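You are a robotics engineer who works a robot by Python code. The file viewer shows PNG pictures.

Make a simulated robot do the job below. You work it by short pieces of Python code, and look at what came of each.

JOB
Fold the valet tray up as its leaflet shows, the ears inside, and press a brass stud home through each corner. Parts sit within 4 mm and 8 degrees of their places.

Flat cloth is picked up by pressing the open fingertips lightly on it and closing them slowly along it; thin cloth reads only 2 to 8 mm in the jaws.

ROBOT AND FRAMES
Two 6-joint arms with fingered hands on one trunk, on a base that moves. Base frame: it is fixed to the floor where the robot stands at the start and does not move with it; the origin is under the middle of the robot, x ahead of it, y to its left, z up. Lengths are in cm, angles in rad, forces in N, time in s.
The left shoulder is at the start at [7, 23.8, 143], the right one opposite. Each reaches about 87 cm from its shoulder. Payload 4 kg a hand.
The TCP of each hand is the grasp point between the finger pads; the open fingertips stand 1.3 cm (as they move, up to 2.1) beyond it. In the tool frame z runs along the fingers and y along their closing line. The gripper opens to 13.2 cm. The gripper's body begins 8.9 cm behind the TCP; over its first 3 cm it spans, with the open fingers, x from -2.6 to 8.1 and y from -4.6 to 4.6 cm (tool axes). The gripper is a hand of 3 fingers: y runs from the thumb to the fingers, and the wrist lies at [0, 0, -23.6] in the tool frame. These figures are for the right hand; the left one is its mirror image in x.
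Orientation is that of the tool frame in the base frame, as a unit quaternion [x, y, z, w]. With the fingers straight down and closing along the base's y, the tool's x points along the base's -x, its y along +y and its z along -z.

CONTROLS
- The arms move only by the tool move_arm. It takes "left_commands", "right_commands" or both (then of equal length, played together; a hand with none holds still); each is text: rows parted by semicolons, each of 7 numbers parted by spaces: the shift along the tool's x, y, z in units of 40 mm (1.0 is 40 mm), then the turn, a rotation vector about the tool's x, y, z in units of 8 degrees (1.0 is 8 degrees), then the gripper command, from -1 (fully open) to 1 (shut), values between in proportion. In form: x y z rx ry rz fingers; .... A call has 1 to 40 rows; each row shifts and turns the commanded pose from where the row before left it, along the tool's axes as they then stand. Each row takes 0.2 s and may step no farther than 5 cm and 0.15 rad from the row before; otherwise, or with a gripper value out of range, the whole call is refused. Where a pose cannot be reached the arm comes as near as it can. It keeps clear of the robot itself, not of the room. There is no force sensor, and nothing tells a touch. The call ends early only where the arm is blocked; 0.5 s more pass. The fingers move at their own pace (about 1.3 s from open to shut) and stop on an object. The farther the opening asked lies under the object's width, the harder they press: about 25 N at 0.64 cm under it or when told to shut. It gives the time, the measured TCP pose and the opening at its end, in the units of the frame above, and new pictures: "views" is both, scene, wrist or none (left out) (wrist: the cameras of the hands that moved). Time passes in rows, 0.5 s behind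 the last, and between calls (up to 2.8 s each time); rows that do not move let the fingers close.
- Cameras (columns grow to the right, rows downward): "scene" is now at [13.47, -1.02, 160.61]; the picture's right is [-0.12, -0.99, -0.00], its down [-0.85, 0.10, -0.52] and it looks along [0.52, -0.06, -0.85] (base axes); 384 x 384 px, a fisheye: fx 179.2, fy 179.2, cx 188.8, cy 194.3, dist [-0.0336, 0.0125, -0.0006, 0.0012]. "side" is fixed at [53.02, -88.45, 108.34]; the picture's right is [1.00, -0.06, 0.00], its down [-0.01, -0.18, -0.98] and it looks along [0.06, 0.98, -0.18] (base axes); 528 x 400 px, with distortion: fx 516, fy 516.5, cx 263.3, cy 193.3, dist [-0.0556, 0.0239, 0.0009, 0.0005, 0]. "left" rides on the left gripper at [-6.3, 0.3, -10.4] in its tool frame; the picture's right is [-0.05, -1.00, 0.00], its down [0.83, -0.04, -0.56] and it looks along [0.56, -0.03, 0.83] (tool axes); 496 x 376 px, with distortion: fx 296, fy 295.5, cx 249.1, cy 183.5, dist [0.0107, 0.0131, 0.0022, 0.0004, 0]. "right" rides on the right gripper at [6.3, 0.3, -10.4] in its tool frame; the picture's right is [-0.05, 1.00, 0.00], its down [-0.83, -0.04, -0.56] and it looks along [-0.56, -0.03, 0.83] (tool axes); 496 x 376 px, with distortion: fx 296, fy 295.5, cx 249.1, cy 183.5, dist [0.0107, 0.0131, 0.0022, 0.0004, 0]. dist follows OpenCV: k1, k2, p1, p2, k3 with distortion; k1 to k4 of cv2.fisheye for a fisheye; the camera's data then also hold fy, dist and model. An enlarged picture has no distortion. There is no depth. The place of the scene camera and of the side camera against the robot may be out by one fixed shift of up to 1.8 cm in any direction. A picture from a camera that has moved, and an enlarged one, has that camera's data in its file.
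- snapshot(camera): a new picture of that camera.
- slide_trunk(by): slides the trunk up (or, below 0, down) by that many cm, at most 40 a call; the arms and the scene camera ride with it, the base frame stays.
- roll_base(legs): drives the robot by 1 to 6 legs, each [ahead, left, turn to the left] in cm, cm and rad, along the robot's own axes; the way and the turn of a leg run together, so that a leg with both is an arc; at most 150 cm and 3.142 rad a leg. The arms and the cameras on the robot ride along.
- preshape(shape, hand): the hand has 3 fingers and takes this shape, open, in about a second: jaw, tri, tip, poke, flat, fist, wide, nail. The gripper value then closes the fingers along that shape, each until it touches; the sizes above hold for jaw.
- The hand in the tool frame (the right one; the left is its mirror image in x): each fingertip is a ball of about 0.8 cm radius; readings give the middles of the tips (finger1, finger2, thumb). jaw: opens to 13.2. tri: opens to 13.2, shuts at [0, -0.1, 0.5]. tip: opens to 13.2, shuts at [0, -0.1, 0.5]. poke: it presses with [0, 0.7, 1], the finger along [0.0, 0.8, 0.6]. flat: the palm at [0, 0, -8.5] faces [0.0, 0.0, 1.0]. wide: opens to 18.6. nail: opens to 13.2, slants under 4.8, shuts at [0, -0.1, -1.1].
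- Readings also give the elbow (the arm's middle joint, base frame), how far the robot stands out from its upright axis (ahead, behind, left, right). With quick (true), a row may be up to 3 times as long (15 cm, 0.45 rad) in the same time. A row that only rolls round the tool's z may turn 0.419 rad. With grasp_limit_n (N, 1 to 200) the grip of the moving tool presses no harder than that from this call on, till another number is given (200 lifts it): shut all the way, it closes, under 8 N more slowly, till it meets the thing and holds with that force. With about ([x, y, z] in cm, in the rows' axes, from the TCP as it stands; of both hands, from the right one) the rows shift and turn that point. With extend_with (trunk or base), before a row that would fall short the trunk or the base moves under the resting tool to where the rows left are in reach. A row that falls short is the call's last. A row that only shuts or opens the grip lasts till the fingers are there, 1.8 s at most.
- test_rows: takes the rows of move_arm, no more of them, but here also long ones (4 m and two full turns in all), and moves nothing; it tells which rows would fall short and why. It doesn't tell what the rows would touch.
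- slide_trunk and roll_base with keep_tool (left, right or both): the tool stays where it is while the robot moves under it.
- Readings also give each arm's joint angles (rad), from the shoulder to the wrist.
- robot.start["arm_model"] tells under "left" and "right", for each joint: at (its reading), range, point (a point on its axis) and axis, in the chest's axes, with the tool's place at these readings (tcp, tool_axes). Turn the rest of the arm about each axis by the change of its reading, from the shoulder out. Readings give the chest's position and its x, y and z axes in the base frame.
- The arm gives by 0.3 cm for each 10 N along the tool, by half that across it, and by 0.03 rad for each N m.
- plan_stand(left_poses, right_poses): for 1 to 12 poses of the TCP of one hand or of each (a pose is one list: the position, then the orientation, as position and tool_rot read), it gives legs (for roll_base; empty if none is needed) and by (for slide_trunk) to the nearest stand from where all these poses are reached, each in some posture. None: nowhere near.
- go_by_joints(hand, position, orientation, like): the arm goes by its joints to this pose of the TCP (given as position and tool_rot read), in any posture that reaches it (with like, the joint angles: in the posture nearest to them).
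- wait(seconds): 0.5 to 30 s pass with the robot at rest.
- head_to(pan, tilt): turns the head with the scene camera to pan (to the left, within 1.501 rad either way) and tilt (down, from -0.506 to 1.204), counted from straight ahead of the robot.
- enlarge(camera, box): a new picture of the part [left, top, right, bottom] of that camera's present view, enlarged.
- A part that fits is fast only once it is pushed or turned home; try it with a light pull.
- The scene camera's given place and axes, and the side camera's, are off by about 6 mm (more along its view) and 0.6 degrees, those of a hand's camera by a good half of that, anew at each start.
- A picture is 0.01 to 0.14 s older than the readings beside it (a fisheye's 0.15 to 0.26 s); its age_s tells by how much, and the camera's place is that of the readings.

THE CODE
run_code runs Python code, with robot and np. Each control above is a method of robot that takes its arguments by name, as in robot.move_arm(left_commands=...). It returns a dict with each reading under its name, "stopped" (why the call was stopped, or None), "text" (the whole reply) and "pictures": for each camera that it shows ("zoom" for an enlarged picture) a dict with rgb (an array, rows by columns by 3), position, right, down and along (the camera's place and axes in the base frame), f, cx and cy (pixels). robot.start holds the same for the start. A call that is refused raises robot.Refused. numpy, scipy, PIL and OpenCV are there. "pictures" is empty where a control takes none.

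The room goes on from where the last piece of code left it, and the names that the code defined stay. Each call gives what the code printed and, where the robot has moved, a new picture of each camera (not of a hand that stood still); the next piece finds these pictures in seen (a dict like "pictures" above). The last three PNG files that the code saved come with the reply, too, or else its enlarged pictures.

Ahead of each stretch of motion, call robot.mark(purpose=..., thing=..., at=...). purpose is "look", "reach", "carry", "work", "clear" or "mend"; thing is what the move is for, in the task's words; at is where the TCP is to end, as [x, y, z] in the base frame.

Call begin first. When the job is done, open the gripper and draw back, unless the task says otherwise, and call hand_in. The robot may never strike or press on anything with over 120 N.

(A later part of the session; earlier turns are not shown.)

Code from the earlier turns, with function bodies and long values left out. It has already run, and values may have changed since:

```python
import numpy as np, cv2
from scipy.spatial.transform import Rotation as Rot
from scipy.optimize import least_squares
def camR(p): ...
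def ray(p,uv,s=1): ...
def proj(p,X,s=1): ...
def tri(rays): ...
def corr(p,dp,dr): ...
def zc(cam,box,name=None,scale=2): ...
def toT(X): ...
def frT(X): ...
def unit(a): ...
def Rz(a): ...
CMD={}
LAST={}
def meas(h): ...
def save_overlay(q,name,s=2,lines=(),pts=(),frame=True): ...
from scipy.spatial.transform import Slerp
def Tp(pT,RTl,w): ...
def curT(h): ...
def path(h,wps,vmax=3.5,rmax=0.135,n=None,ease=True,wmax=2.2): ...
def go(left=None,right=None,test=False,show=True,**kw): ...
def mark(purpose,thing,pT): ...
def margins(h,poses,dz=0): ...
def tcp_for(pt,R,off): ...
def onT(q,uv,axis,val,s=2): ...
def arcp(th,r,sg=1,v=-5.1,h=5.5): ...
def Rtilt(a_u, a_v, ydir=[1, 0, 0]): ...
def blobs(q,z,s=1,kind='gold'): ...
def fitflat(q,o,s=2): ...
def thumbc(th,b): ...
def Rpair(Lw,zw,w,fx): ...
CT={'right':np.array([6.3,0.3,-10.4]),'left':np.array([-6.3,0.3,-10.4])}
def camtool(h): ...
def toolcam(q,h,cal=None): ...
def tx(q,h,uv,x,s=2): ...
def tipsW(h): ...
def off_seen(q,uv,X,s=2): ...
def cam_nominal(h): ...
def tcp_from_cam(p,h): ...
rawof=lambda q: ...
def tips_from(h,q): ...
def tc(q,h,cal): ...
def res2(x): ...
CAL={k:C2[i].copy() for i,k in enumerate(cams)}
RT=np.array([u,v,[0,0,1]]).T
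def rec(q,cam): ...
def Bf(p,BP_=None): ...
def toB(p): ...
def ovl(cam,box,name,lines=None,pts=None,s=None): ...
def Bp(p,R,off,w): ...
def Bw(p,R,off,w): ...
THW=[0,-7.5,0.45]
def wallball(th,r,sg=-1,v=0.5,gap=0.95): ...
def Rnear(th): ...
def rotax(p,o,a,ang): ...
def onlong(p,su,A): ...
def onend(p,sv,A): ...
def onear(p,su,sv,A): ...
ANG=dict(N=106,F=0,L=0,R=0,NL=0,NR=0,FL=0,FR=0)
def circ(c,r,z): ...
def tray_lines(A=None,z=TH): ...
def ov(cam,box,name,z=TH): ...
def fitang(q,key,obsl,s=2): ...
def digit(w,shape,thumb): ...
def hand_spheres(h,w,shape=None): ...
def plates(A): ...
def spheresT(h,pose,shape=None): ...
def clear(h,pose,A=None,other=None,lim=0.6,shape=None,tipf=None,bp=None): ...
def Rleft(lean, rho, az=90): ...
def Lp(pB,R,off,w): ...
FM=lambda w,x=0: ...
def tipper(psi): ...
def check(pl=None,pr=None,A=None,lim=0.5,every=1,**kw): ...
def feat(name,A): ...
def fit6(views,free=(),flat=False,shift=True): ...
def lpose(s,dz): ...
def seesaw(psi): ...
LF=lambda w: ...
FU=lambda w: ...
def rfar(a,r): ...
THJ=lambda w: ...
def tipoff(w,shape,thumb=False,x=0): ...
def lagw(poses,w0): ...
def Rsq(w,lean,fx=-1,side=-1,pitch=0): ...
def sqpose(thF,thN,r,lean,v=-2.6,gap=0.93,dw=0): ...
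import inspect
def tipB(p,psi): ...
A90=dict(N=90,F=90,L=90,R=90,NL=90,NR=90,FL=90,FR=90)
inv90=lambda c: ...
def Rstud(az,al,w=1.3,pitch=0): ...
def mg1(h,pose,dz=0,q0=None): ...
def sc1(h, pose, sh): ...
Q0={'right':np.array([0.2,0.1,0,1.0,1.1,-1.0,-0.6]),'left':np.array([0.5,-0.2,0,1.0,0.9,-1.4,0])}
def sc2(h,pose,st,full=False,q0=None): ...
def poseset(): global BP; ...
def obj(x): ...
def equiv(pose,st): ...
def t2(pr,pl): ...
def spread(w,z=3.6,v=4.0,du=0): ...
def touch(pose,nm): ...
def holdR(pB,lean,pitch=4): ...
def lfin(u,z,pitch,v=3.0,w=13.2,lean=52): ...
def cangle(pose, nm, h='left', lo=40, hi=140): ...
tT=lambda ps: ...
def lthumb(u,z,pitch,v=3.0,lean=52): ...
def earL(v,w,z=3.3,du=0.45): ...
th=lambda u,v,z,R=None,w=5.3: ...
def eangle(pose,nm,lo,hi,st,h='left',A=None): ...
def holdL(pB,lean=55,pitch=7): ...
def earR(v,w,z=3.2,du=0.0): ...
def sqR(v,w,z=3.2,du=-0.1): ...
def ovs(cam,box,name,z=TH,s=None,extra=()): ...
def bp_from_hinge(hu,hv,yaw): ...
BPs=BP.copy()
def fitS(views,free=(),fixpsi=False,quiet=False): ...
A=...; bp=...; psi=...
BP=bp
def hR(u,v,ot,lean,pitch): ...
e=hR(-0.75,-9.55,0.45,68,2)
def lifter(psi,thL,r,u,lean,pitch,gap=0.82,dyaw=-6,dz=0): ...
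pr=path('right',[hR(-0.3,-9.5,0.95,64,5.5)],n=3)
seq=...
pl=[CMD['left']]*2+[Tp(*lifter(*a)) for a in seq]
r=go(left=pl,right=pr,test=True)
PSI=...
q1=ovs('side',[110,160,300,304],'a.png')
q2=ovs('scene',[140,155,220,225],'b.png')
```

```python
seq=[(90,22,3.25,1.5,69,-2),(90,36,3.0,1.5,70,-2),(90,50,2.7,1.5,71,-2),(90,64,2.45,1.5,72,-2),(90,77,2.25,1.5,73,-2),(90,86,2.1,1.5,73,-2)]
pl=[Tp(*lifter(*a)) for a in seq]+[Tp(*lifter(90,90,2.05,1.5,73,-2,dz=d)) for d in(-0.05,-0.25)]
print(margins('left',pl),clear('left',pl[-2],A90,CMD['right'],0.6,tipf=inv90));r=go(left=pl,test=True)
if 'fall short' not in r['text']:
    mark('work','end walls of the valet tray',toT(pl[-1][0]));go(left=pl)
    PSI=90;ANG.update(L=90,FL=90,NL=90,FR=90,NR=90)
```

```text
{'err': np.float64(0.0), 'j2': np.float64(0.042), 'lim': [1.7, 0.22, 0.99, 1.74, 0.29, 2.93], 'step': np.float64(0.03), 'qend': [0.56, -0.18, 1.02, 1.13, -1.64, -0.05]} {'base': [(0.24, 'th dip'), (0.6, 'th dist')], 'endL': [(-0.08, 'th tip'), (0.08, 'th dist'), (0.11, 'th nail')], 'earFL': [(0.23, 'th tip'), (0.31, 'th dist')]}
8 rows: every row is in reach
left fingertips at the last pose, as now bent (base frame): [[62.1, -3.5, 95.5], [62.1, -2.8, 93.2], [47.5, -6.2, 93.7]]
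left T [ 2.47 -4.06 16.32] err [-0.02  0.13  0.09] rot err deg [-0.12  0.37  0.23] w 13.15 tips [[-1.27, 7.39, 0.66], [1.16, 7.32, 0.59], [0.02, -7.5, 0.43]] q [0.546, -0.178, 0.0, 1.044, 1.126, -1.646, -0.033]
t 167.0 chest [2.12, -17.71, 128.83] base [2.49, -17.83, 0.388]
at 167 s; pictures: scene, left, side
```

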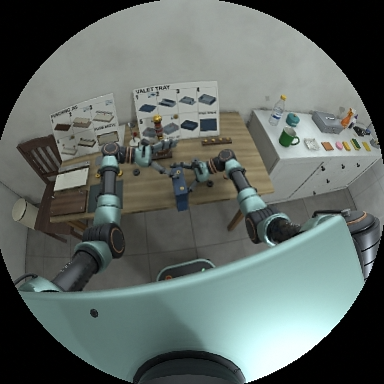

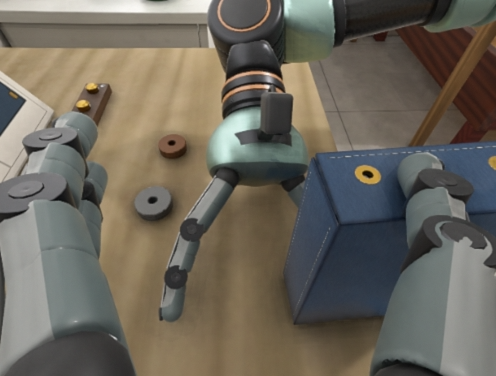

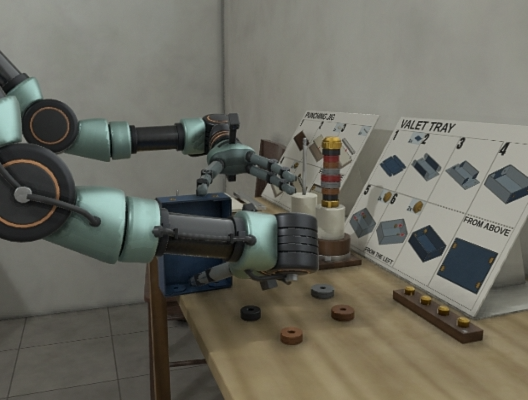

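```python
q1=ovs('side',[110,160,300,304],'a.png');q2=ovs('scene',[140,155,220,225],'b.png');q3=ovs('right',[90,140,220,250],'c.png')
```

```text
at 167 s; pictures: a.png, b.png, c.png
```

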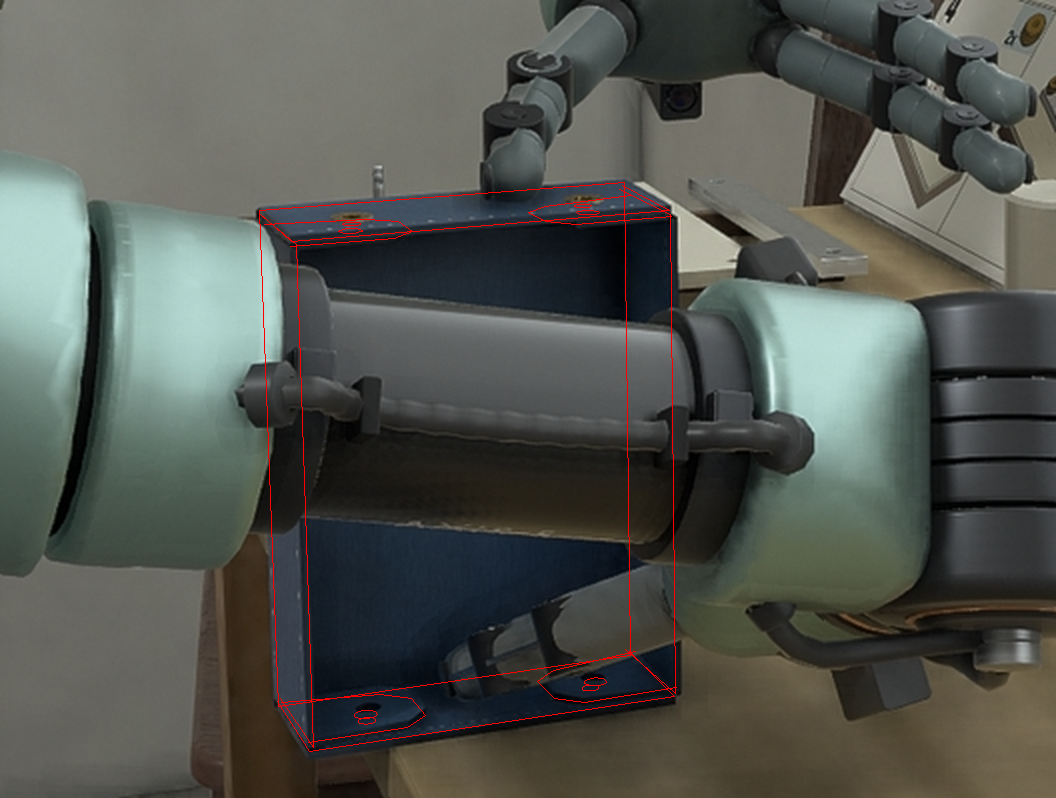

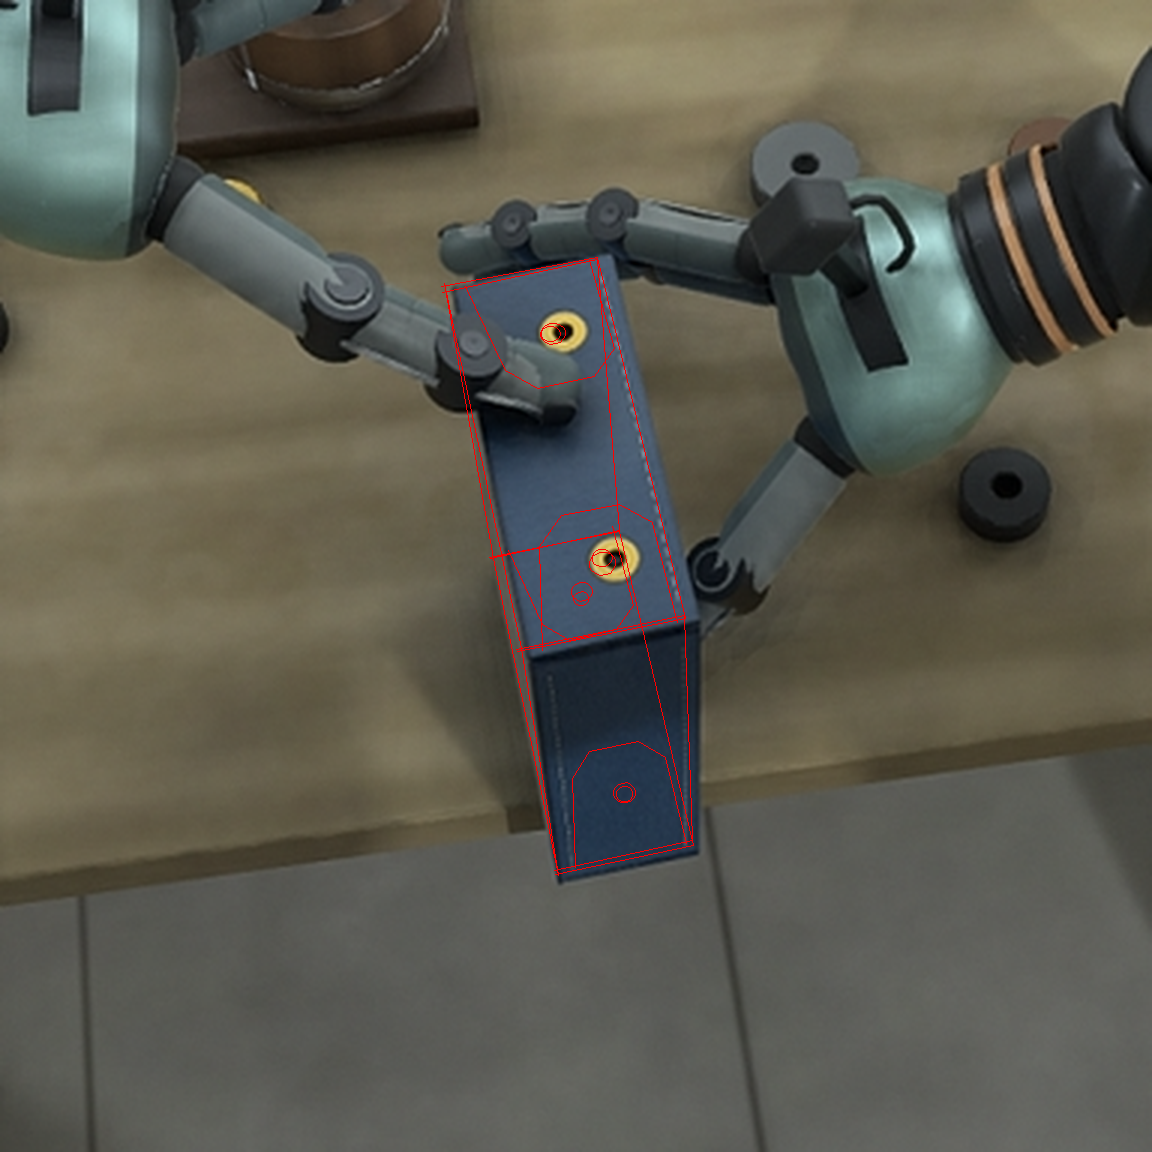

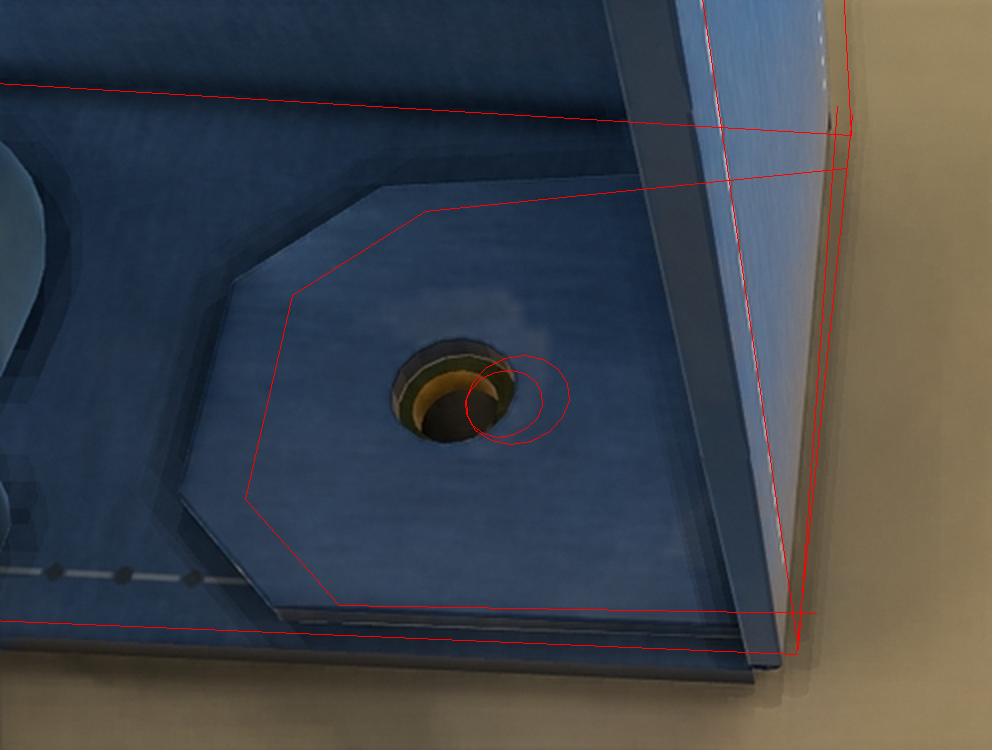

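```python
for su in(1,-1):
    for al,ph in[(62,42),(65,45),(70,42),(70,47)]:
        R,off=Rstud(-90-su*ph,al);ps=Bp([3.41*su,-10.03,1.45],R,off,1.3)
        print(su,al,ph,mg1('right',ps,0,Q0['right']),{k:v[0] for k,v in clear('right',ps,A90,CMD['left'],1.0,tipf=inv90).items() if k in('hand','endL','earFL','earNL','blkR','grey','brn1','brn2')})
qs=zc('side',[390,275,490,350],'a.png');qc=zc('scene',[190,120,245,165],'b.png',3);ql=zc('left',[50,70,130,140],'c.png')
```

```text
1 62 42 e0.0 j2 +0.10 lim 0.35 q[-0.23, -0.05, 1.71, 0.94, -0.86, -0.05] {'endL': (0.79, 'cam'), 'earNL': (0.81, 'cam')}
1 65 45 e0.0 j2 +0.08 lim 0.33 q[-0.26, -0.07, 1.7, 1.01, -0.78, -0.11] {}
1 70 42 e0.0 j2 +0.13 lim 0.38 q[-0.24, -0.02, 1.62, 1.24, -0.78, -0.3] {}
1 70 47 e0.0 j2 +0.09 lim 0.34 q[-0.28, -0.06, 1.65, 1.2, -0.7, -0.28] {}
-1 62 42 e0.0 j2 +0.20 lim 0.01 q[0.51, -0.01, 0.79, 0.84, -2.0, -0.99] {}
-1 65 45 e0.0 j2 +0.22 lim 0.02 q[0.62, -0.01, 0.58, 0.82, -1.99, -1.1] {}
-1 70 42 e0.0 j2 +0.26 lim 0.07 q[0.7, 0.01, 0.36, 0.89, -1.94, -1.16] {}
-1 70 47 e0.6 j2 +0.27 lim 0.09 q[0.8, -0.01, 0.19, 0.8, -1.91, -1.26] {}
at 167 s; pictures: a.png, b.png, c.png
```

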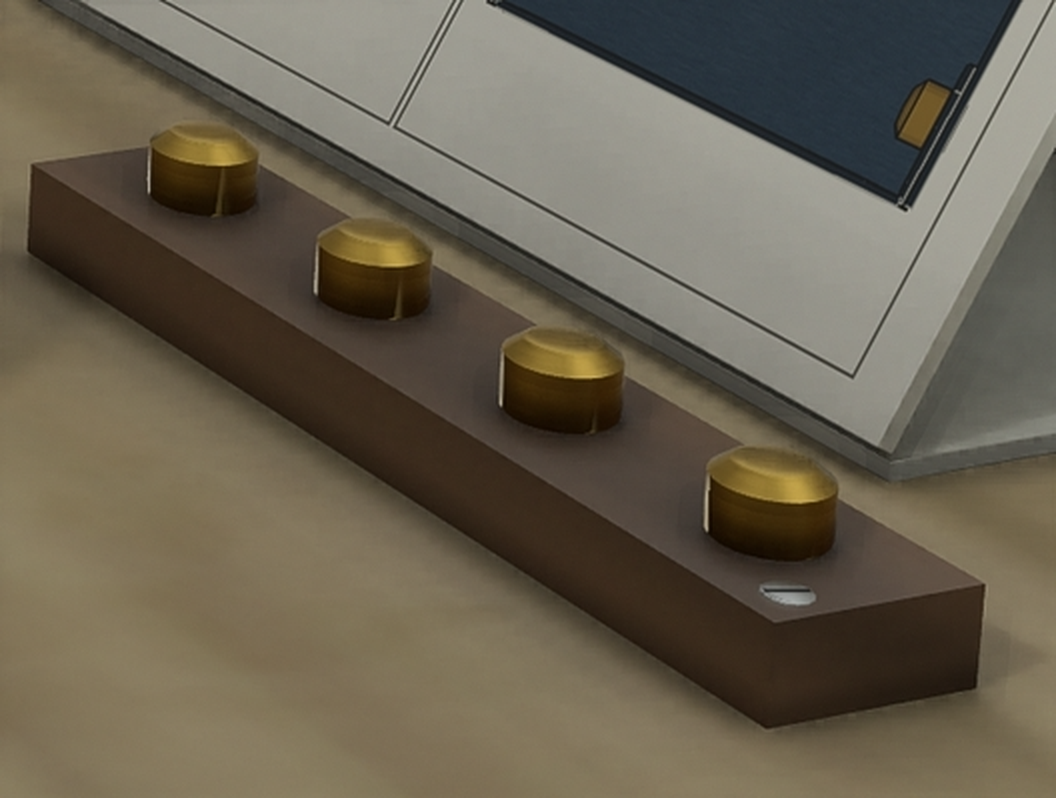

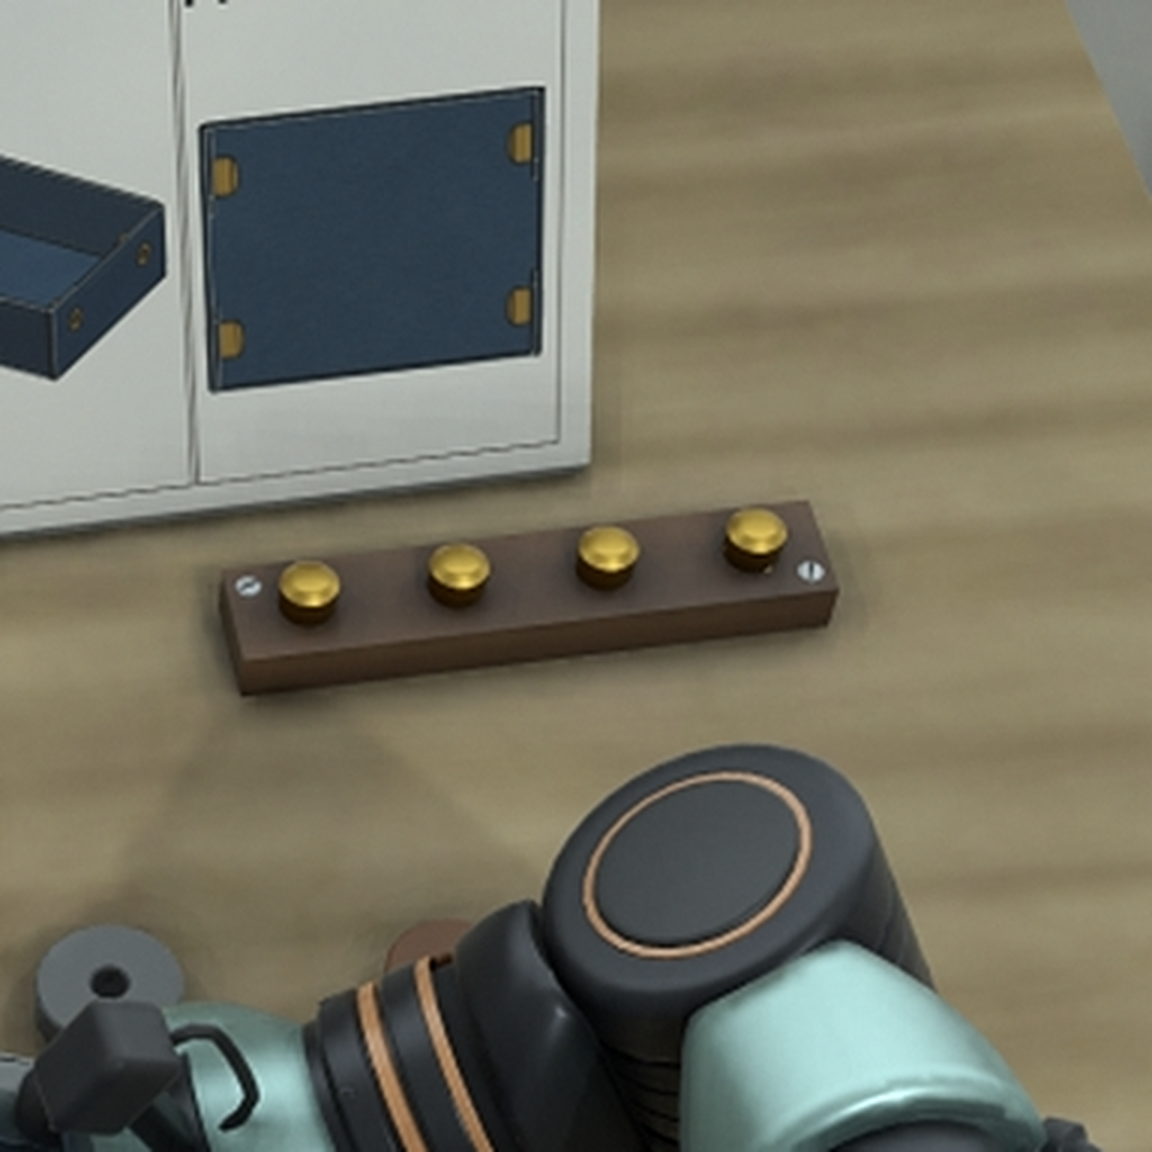

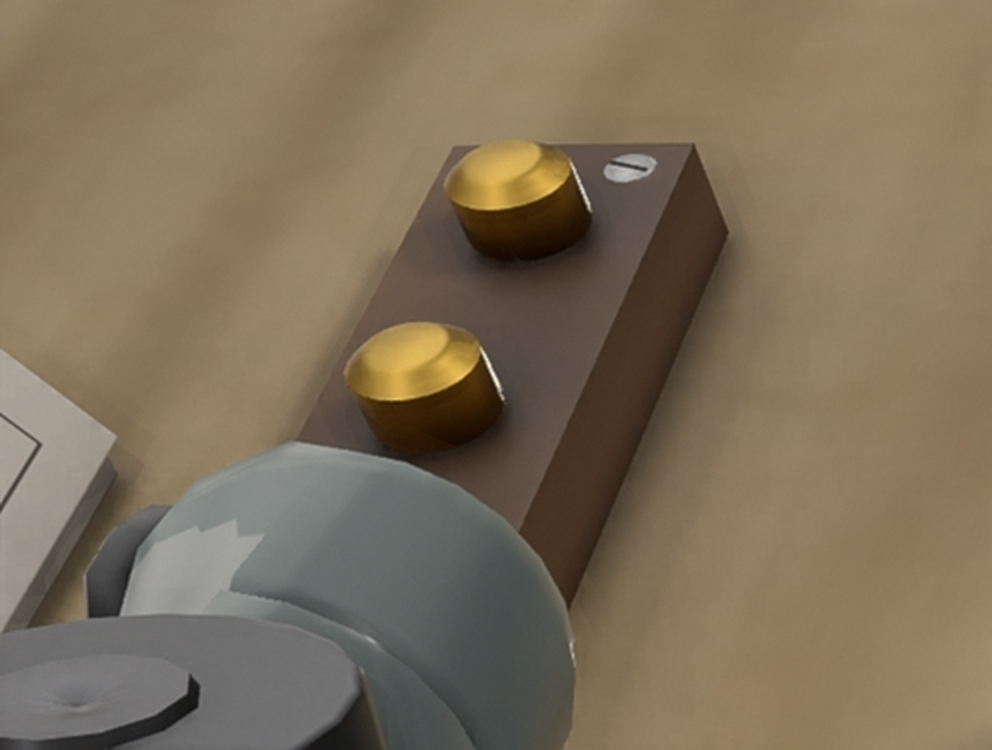

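```python
S_side=[(204,148),(374,249),(562,359),(771.5,481)];S_sc=[(310,586),(459,568),(609,551),(756,533)];S_l=[None,None,(414,361),(508,175)]
STUD=[]
for a,b,c in zip(S_side,S_sc,S_l):
    rs=[ray(qs,a,2),ray(qc,b,3)];X,e=tri(rs);STUD.append(toT(X));print(toT(X),np.round(e,2),'' if c is None else (toT(tri([rs[0],ray(ql,c,2)])[0]),toT(tri([rs[1],ray(ql,c,2)])[0])))
for a,b in[((777,622),(838,589)),((768,728),(829,626)),((984,585),(808,501)),((32,164),(240,660)),((28,252),(243,695))]:
    X,e=tri([ray(qs,a,2),ray(qc,b,3)]);print('rack',toT(X),np.round(e,2))
# head size from the side view
o,d=ray(qs,(771.5,481),2);D=np.linalg.norm(frT(STUD[3])-o);print('cm/px',D/qs['f']/2,'dia',131*D/qs['f']/2,'elev',np.degrees(np.arcsin(-d[2])))
print(onT(qs,(771,503),1,STUD[3][1]-0.7),onT(qs,(769,560),1,STUD[3][1]-0.7))
```

```text
[ 22.53 -21.83   2.24] [0.03 0.03] 
[ 22.44 -25.82   2.22] [0.02 0.02] 
[ 22.3  -29.86   2.24] [0.02 0.02] (array([ 22.4 , -29.69,   2.11]), array([ 22.54, -29.98,   1.88]))
[ 22.22 -33.85   2.23] [0.02 0.02] (array([ 22.31, -33.7 ,   2.09]), array([ 22.44, -33.97,   1.89]))
rack [ 20.61 -35.79   1.47] [0.03 0.03]
rack [ 20.58 -35.83   0.12] [0.02 0.02]
rack [ 23.77 -35.89   1.48] [0.02 0.02]
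rack [ 21.09 -19.69   1.42] [0.01 0.01]
rack [ 21.02 -19.84   0.11] [0.02 0.02]
cm/px 0.013923071588758587 dia 1.8239223781273748 elev 22.923203827358353
[ 21.59 -34.55   2.35] [ 21.63 -34.55   1.59]
at 167 s; pictures: none, as the robot has not moved
```

```python
STUD=[np.array([s[0],s[1],2.14]) for s in STUD];RACKZ=1.38
def pinch(c,az,al,w,d=0.25,h=0.15,wg=1.3):
    # c: rim centre (T); ball line d behind the axis and h above the rim
    R,off=Rstud(az,al,wg);n=np.array([np.cos(np.radians(az)),np.sin(np.radians(az)),0])
    return (tcp_for(np.array(c)+d*n+[0,0,h],R,off),R,w)
def rackclear(pose,others):
    c,r,n=spheresT('right',pose);o={}
    ax=unit(STUD[0]-STUD[3]);m=(STUD[0]+STUD[3])/2;rel=c-m;a=rel@ax;b=rel@np.array([ax[1],-ax[0],0])
    d=np.linalg.norm(np.maximum(np.c_[np.abs(a)-8.05,np.abs(b)-1.6,c[:,2]-RACKZ],0),axis=1)-r;i=d.argmin();o['rack']=(round(float(d[i]),2),n[i])
    for k in others:
        dr=np.hypot(*(c[:,:2]-STUD[k][:2]).T);d=np.minimum(np.hypot(np.maximum(dr-.81,0),np.maximum(c[:,2]-2.14,0)),np.hypot(np.maximum(dr-.5,0),np.maximum(c[:,2]-2.4,0)))-r;i=d.argmin()
        if d[i]<0.8:o['s%d'%k]=(round(float(d[i]),2),n[i])
    return o
for k,oth in[(0,[1,2,3]),(3,[0,1,2]),(2,[0,1]),(1,[0]),(1,[2,3])]:
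    for az in(-170,-155,-140,-125):
        p=Tp(*pinch(STUD[k],az,67,2.3));print(k,az,rackclear(p,oth),rackclear(Tp(*pinch(STUD[k],az,67,1.3)),[])['rack'],mg1('right',p,0,Q0['right']),{a:b[0] for a,b in clear('right',p,None,None,0.8).items()})
for su in(1,-1):
  for ph in(40,44,48):
    o=[]
    for w in(1.25,1.9):
        ps=Tp(*pinch(Bf([3.41*su,-10.03,0.42+0.76]),np.degrees(BP[2])-90-su*ph,67,w))
        o.append({k:v[0] for k,v in clear('right',ps,A90,None,0.6,tipf=inv90).items() if k in('base','wallF','wallN','earFR','earNR')})
    print(su,ph,o[0],'| open',{k:v[0] for k,v in o[1].items()})
```

```text
0 -170 {'rack': (-0.12, 'th tip'), 's1': (0.2, 'f- dist')} (0.04, 'th nail') e0.0 j2 +0.26 lim 0.50 q[0.33, 0.09, 1.02, 0.68, -0.23, 0.55] {}
0 -155 {'rack': (-0.12, 'th tip'), 's1': (0.03, 'f- dip')} (0.03, 'th nail') e0.0 j2 +0.38 lim 0.60 q[0.41, 0.19, 0.88, 1.39, -0.47, -0.18] {}
0 -140 {'rack': (-0.12, 'th tip'), 's1': (0.11, 'f- dip')} (0.03, 'th nail') e0.0 j2 +0.50 lim 0.46 q[0.63, 0.26, 0.49, 1.64, -0.79, -0.59] {}
0 -125 {'rack': (-0.11, 'th nail'), 's1': (0.72, 'f- dip')} (0.04, 'th nail') e2.4 j2 +0.58 lim 0.15 q[0.83, 0.29, 0.19, 1.59, -0.99, -0.78] {}
3 -170 {'rack': (-0.12, 'th tip'), 's2': (0.24, 'th nail')} (0.03, 'th nail') e0.0 j2 +0.48 lim 0.72 q[0.35, 0.32, 0.92, 1.38, -0.3, 0.02] {}
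3 -155 {'rack': (-0.12, 'th tip'), 's2': (0.67, 'th nail')} (0.03, 'th nail') e0.0 j2 +0.60 lim 0.60 q[0.5, 0.39, 0.63, 1.76, -0.63, -0.48] {}
3 -140 {'rack': (-0.12, 'th tip')} (0.03, 'th nail') e1.6 j2 +0.69 lim 0.15 q[0.77, 0.42, 0.19, 1.76, -0.92, -0.78] {}
3 -125 {'rack': (-0.11, 'th nail')} (0.04, 'th nail') e4.7 j2 +0.73 lim 0.15 q[0.81, 0.45, 0.19, 1.62, -1.06, -0.78] {}
2 -170 {'rack': (-0.12, 'th tip'), 's1': (0.31, 'th nail')} (0.03, 'th nail') e0.0 j2 +0.41 lim 0.65 q[0.33, 0.25, 0.98, 1.14, -0.27, 0.21] {}
2 -155 {'rack': (-0.12, 'th tip'), 's1': (0.73, 'th nail')} (0.03, 'th nail') e0.0 j2 +0.53 lim 0.72 q[0.45, 0.33, 0.76, 1.64, -0.57, -0.36] {}
2 -140 {'rack': (-0.12, 'th tip')} (0.03, 'th nail') e0.7 j2 +0.64 lim 0.15 q[0.78, 0.37, 0.19, 1.76, -0.9, -0.78] {}
2 -125 {'rack': (-0.08, 'th nail')} (0.04, 'th nail') e3.8 j2 +0.68 lim 0.15 q[0.81, 0.4, 0.19, 1.61, -1.04, -0.78] {}
1 -170 {'rack': (-0.12, 'th tip'), 's0': (0.25, 'th nail')} (0.03, 'th nail') e0.0 j2 +0.33 lim 0.57 q[0.33, 0.17, 1.01, 0.91, -0.25, 0.39] {}
1 -155 {'rack': (-0.12, 'th tip'), 's0': (0.68, 'th nail')} (0.03, 'th nail') e0.0 j2 +0.45 lim 0.67 q[0.42, 0.26, 0.84, 1.51, -0.52, -0.26] {}
1 -140 {'rack': (-0.12, 'th tip')} (0.03, 'th nail') e0.0 j2 +0.59 lim 0.15 q[0.78, 0.31, 0.19, 1.75, -0.87, -0.79] {}
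1 -125 {'rack': (-0.11, 'th nail')} (0.04, 'th nail') e3.0 j2 +0.63 lim 0.15 q[0.82, 0.34, 0.19, 1.6, -1.02, -0.78] {}
1 -170 {'rack': (-0.12, 'th tip'), 's2': (0.22, 'f- dist')} (0.03, 'th nail') e0.0 j2 +0.33 lim 0.57 q[0.33, 0.17, 1.01, 0.91, -0.25, 0.39] {}
1 -155 {'rack': (-0.12, 'th tip'), 's2': (0.03, 'f- dip')} (0.03, 'th nail') e0.0 j2 +0.45 lim 0.67 q[0.42, 0.26, 0.84, 1.51, -0.52, -0.26] {}
1 -140 {'rack': (-0.12, 'th tip'), 's2': (0.14, 'f- dip')} (0.03, 'th nail') e0.0 j2 +0.59 lim 0.15 q[0.78, 0.31, 0.19, 1.75, -0.87, -0.79] {}
1 -125 {'rack': (-0.11, 'th nail'), 's2': (0.76, 'f- dip')} (0.04, 'th nail') e3.0 j2 +0.63 lim 0.15 q[0.82, 0.34, 0.19, 1.6, -1.02, -0.78] {}
1 40 {'base': (0.52, 'th nail'), 'wallF': (-0.11, 'f- nail'), 'earFR': (0.06, 'th nail'), 'earNR': (0.35, 'th pip')} | open {'base': 0.35, 'wallF': -0.11, 'earFR': -0.06, 'earNR': 0.32}
1 44 {'base': (0.45, 'th nail'), 'wallF': (-0.02, 'f- nail'), 'earFR': (0.06, 'th nail'), 'wallN': (0.47, 'th prox'), 'earNR': (0.35, 'th pip')} | open {'base': 0.27, 'wallF': -0.11, 'earFR': -0.04, 'wallN': 0.34, 'earNR': 0.32}
1 48 {'base': (0.34, 'th nail'), 'wallF': (0.03, 'f+ nail'), 'earFR': (0.06, 'th nail'), 'wallN': (0.09, 'th prox'), 'earNR': (0.35, 'th pip')} | open {'base': 0.16, 'wallF': -0.11, 'earFR': -0.04, 'wallN': 0.0, 'earNR': 0.32}
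-1 40 {'base': (0.47, 'f+ nail'), 'wallN': (-0.11, 'th nail'), 'earNR': (0.05, 'th nail')} | open {'base': 0.24, 'wallN': -0.12, 'earNR': -0.06}
-1 44 {'base': (0.47, 'f+ nail'), 'wallN': (-0.04, 'th nail'), 'earNR': (0.06, 'th nail')} | open {'base': 0.23, 'wallN': -0.11, 'earNR': -0.06}
-1 48 {'base': (0.37, 'f- nail'), 'wallF': (0.4, 'f- prox'), 'wallN': (0.05, 'th nail'), 'earNR': (0.06, 'th nail')} | open {'base': 0.12, 'wallF': 0.36, 'wallN': -0.11, 'earNR': -0.06}
at 167 s; pictures: none, as the robot has not moved
```

```python
pL,RL,wL=curT('left');pl=[Tp(pL+[0,0,-0.15],RL,13.2)]
AZR=-158;ALP=67;DCH=0.35;HG=0.2
g=pinch(STUD[3],AZR,ALP,2.4,DCH,HG);nR=np.array([np.cos(np.radians(AZR)),np.sin(np.radians(AZR)),0])
pre=(g[0]+0.6*nR+[0,0,2.6],g[1],2.4)
pR,RR,wR=curT('right');vb=Rz(BP[2])@[0,1,0]
sl=Slerp([0,1],Rot.from_matrix([RR,g[1]]))
wp=[(pR+[0,0,1.6],RR,13.2),(pR-4.8*vb+[0,0,3.2],RR,13.2),(np.array([6.5,-18,7.5]),sl(0.3).as_matrix(),7),(pre[0]+3.5*nR+[0,0,1.5],sl(0.92).as_matrix(),2.4),pre]
pr=[CMD['right']]+[Tp(pR+[0,0,z],RR,13.2) for z in(0.6,1.4)];sv=CMD['right'];CMD['right']=list(pr[-1]);pr+=lagw(path('right',wp[1:],vmax=3.3,rmax=0.13),13.2);CMD['right']=sv
pr[-1]=Tp(*pre)
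check(None,pr[3:],A90,lim=0.5,tipf=inv90)
r=go(left=pl,right=pr,test=True)
if 'fall short' not in r['text']:
    mark('reach','brass stud',pre[0]);go(left=pl,right=pr,grasp_limit_n=15)
```

```text
R {'err': np.float64(0.0), 'j2': np.float64(0.268), 'lim': [1.37, 0.52, 0.89, 1.25, 0.51, 2.69], 'step': np.float64(0.09), 'qend': [0.37, 0.41, 0.92, 1.57, -0.55, -0.16]}
18 rows: every row is in reach
left fingertips at the last pose, as now bent (base frame): [[62.1, -3.5, 95.3], [62.1, -2.8, 93.0], [47.5, -6.2, 93.6]]
right fingertips at the last pose, as now bent (base frame): [[87.2, -31.0, 87.1], [87.1, -32.2, 85.0], [76.6, -22.4, 80.9]]
left T [ 2.57 -4.23 16.16] err [ 0.08 -0.03  0.08] rot err deg [-0.1   0.8   0.12] w 13.2 tips [[-1.27, 7.39, 0.66], [1.16, 7.32, 0.59], [0.02, -7.5, 0.43]] q [0.548, -0.178, 0.0, 1.044, 1.127, -1.648, -0.028]
right T [ 21.12 -34.15   5.71] err [ 0.05 -0.05  0.06] rot err deg [-0.11 -0.2  -0.12] w 2.47 tips [[1.2, 2.07, 0.53], [-1.15, 2.03, 0.48], [-0.02, -2.13, 0.43]] q [0.349, 0.421, 0.0, 0.965, 1.55, -0.543, -0.129]
t 171.7 chest [2.53, -17.63, 128.67] base [2.49, -17.82, 0.388]
at 172 s; pictures: scene, right, side
```

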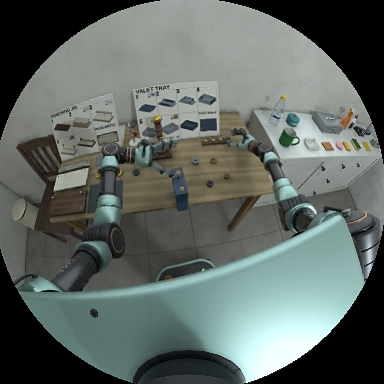

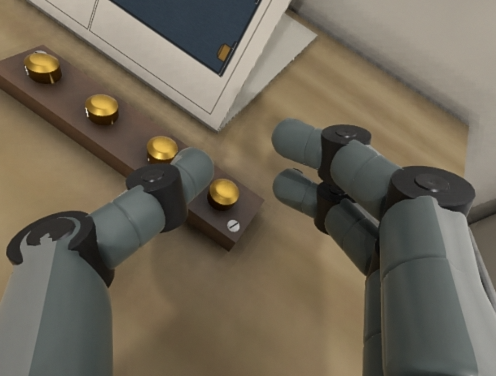

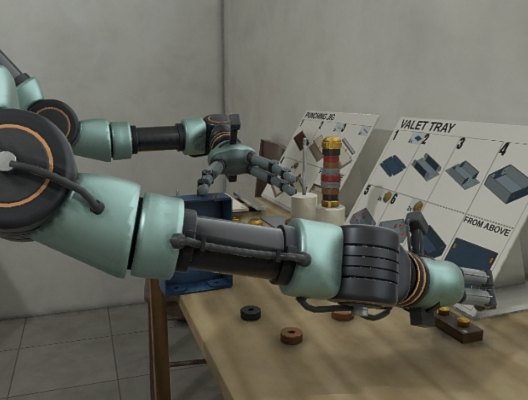

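```python
def ring(c,r,n=33): a=np.linspace(0,2*np.pi,n);return np.array(c)+np.c_[r*np.cos(a),r*np.sin(a),0*a]
def balls(q,h,s=2):
    L=[];o=toT(q['position'])
    for p,r in zip(toT(tipsW(h)),(.8,.8,.85)):
        d=unit(p-o);a=unit(np.cross(d,[0,0,1]));b=np.cross(d,a);t=np.linspace(0,2*np.pi,33);L.append(p+r*(np.outer(np.cos(t),a)+np.outer(np.sin(t),b)))
    return L
def studlines(c): c=np.array(c);return [ring(c,.81),ring(c-[0,0,.76],.81),ring(c+[0,0,.22],.5)]
def ovT(cam,box,name,lines,pts=(),hand='right',s=None):
    q=zc(cam,box);s=s or (3 if cam=='scene' else 2);save_overlay(q,name,s,list(lines)+(balls(q,hand) if hand else []),pts);return q
qr=ovT('right',[160,100,360,280],'a.png',studlines(STUD[3])+studlines(STUD[2]));qs=ovT('side',[420,275,500,345],'b.png',studlines(STUD[3]))
q1=ovs('side',[150,255,245,315],'c.png')
```

```text
at 172 s; pictures: a.png, b.png, c.png
```

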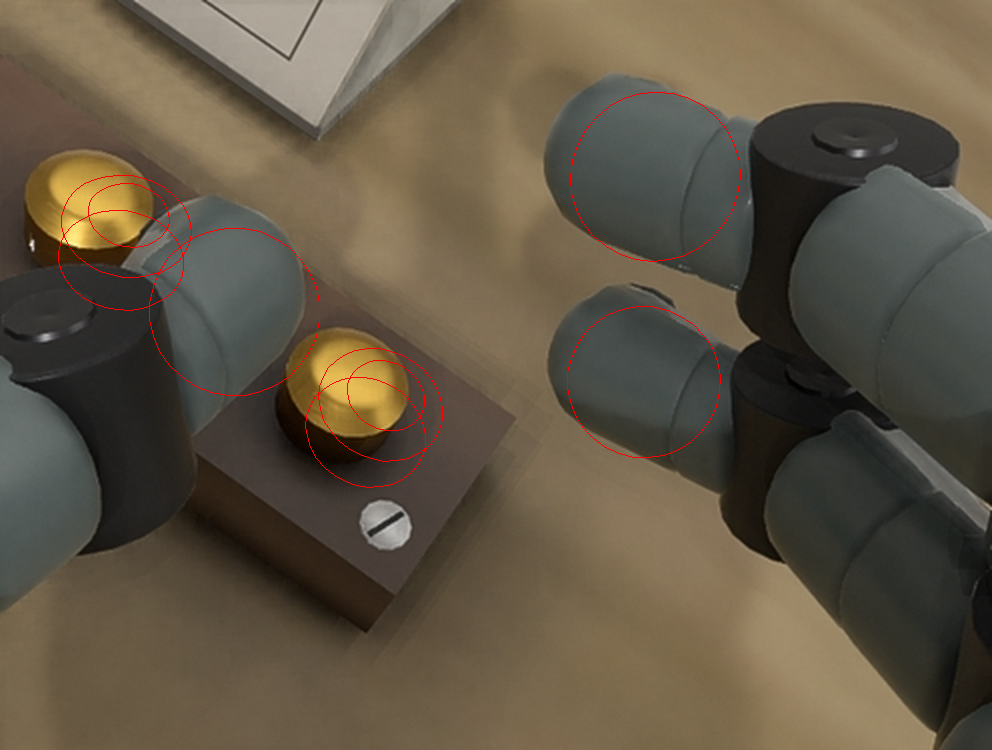

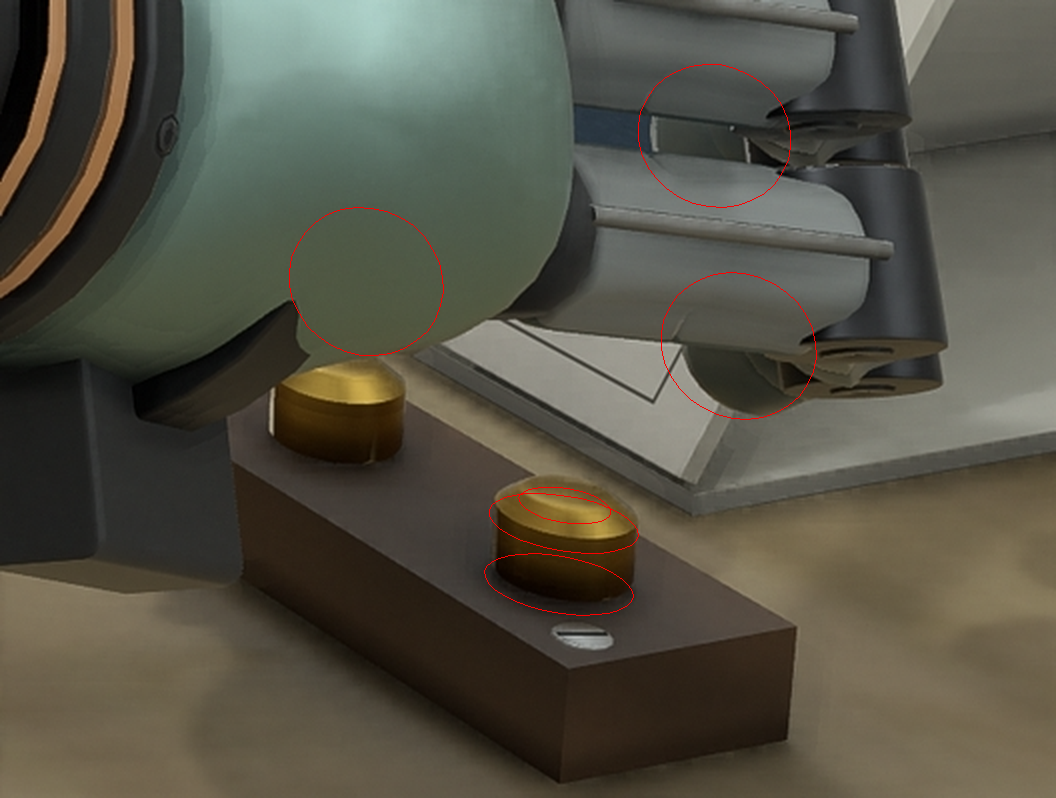

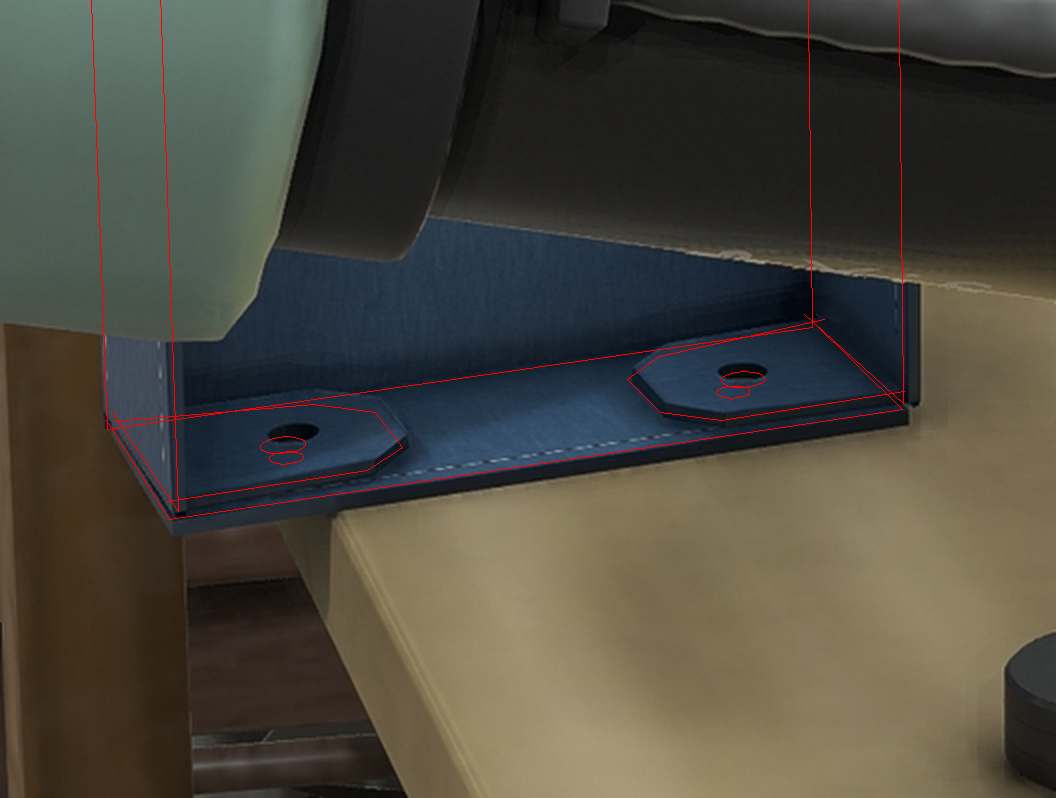

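```python
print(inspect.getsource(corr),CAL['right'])
qw=zc('right',[0,30,290,270],'a.png')
raw=qr['raw'];p_,R_=meas('right')
print('cam in tool (raw)',R_.T@(np.array(raw['position'])-p_),R_.T@np.array(raw['along']),raw['f'],raw['cx'],raw['cy'])
tw=np.array([[1.2,2.03,.5],[-1.2,2.03,.5],[0,-2.12,.42]])@R_.T+p_
print('raw proj',proj(raw,tw,2),'cal proj',proj(qr,tw,2))
```

```text
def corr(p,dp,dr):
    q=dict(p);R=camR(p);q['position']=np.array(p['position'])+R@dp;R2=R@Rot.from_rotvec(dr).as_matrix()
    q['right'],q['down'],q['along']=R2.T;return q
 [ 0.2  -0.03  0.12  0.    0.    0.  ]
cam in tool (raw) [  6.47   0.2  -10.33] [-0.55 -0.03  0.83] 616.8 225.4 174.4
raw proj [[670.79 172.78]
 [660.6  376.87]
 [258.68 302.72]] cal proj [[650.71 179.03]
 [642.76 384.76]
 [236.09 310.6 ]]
at 172 s; pictures: a.png
```

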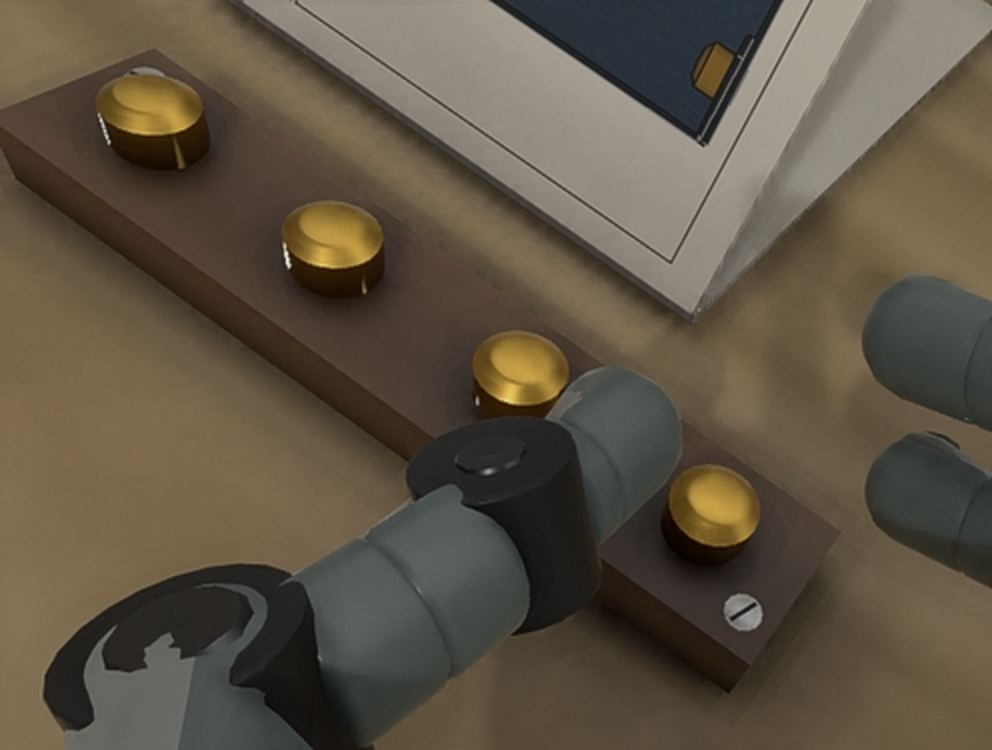

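```python
Rn=np.array([[-0.05,1,0],[-0.83,-0.04,-0.56],[-0.56,-0.03,0.83]]).T;U,_,Vt=np.linalg.svd(Rn+R_.T@camR(raw));Rct=U@Vt@Rot.from_rotvec(CAL['right'][3:]).as_matrix()
tt=np.array([[1.2,2.03,.5],[-1.2,2.03,.5],[0,-2.12,.42]]);obs=np.array([[629,158],[624,360],[220,280]])
def toolW(q,ct=None):
    R=camR(q)@Rct.T;return np.array(q['position'])-R@(CT if ct is None else ct),R
def f(ct):
    p,R=toolW(qr,ct);return np.r_[((proj(qr,tt@R.T+p,2)-obs)/4).ravel(),(ct-[6.3,.45,-10.3])/0.25]
r_=least_squares(f,[6.3,.3,-10.4]);CT=r_.x;print('CT',CT,np.round(r_.fun[:6]*4,1))
def toolT(q): p,R=toolW(q);return toT(p),RT.T@R
print('tool by camera',toolT(qr)[0],'cmd',curT('right')[0],'meas',toT(meas('right')[0]))
ob=np.array([[150,103.5],[333,235],[521,368],[714,504]])
def g_(x):
    P=np.array(STUD);c=P.mean(0);Q=(P-c)@Rz(x[3]).T+c+x[:3];return Q
r_=least_squares(lambda x:(proj(qw,frT(g_(x)),2)-ob).ravel(),np.zeros(4));SQ=g_(r_.x);print(r_.x,np.round(r_.fun,1),SQ)
print('single',onT(qr,(348,383),2,SQ[3][2]))
```

```text
CT [  6.3    0.57 -10.46] [ 0.5 -4.  -0.7 -0.3  0.4  4.7]
tool by camera [ 21.29 -33.84   5.68] cmd [ 21.07 -34.1    5.65] meas [ 21.12 -34.15   5.71]
[-0.16  0.5   0.24  0.  ] [ 0.1  1.1 -0.2 -1.7 -0.3  0.4  0.3  0.2] [[ 22.37 -21.33   2.38]
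 [ 22.28 -25.32   2.38]
 [ 22.14 -29.36   2.38]
 [ 22.06 -33.35   2.38]]
single [ 22.04 -33.38   2.38]
at 172 s; pictures: none, as the robot has not moved
```

```python
sc_=onT(qr,(348,383),2,2.33)+curT('right')[0]-toolT(qr)[0];print(sc_)
g=pinch(sc_,AZR,ALP,2.1,DCH,HG)
pr=path('right',[(g[0]+[0,0,1.0],g[1],2.4),(g[0],g[1],2.1)],n=5)
pr=[(p[0],p[1],w) for p,w in zip(pr,[2.4,2.4,2.4,2.05,2.05])]
mark('reach','brass stud',g[0]);go(right=pr)
```

```text
[ 21.85 -33.62   2.3 ]
right T [ 21.35 -33.8    3.08] err [ 0.1  -0.15 -0.12] rot err deg [ 0.16 -0.26 -0.09] w 1.99 tips [[1.2, 1.81, 0.52], [-1.19, 1.85, 0.54], [-0.07, -1.9, 0.4]] q [0.398, 0.387, 0.0, 0.82, 1.676, -0.541, -0.319]
t 173.2 chest [2.53, -17.62, 128.67] base [2.49, -17.82, 0.388]
at 173 s; pictures: scene, right, side
```

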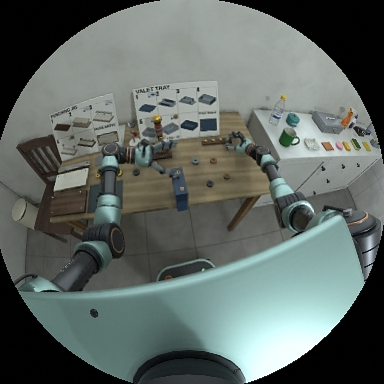

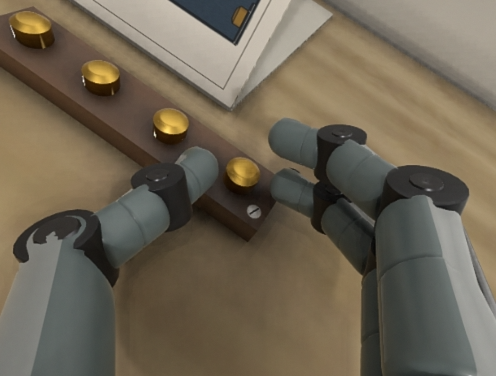

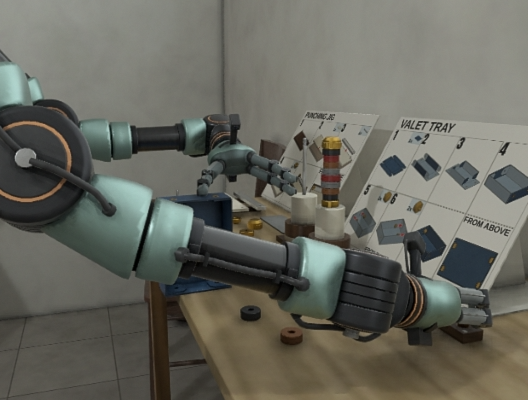

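```python
def ballsC(q,w=None,tips=None):
    p,R=toolT(q);L=[];o=toT(q['position'])
    tips=np.array(LAST['right_fingertips']) if tips is None else np.array(tips)
    for c,r in zip(tips@R.T+p,(.8,.8,.85)):
        d=unit(c-o);a=unit(np.cross(d,[0,0,1]));b=np.cross(d,a);t=np.linspace(0,2*np.pi,33);L.append(c+r*(np.outer(np.cos(t),a)+np.outer(np.sin(t),b)))
    return L
def target(q,d=None,h=None,al=None):
    # where the rim centre should be, and the pinch axes, in the camera-tied frame
    p,R=toolT(q);R0,off=Rstud(0,ALP if al is None else al);Q=R@R0.T
    return p+R@off-Q@np.array([DCH if d is None else d,0,HG if h is None else h]),Q
qr=zc('right',[180,120,320,240]);c,Q=target(qr)
save_overlay(qr,'a.png',2,ballsC(qr)+studlines(c));qs=ovT('side',[420,285,500,345],'b.png',studlines(sc_))
print(c,toolT(qr)[0]-curT('right')[0])
```

```text
[ 22.16 -33.64   2.14] [ 0.3  -0.02 -0.17]
at 173 s; pictures: a.png, b.png
```

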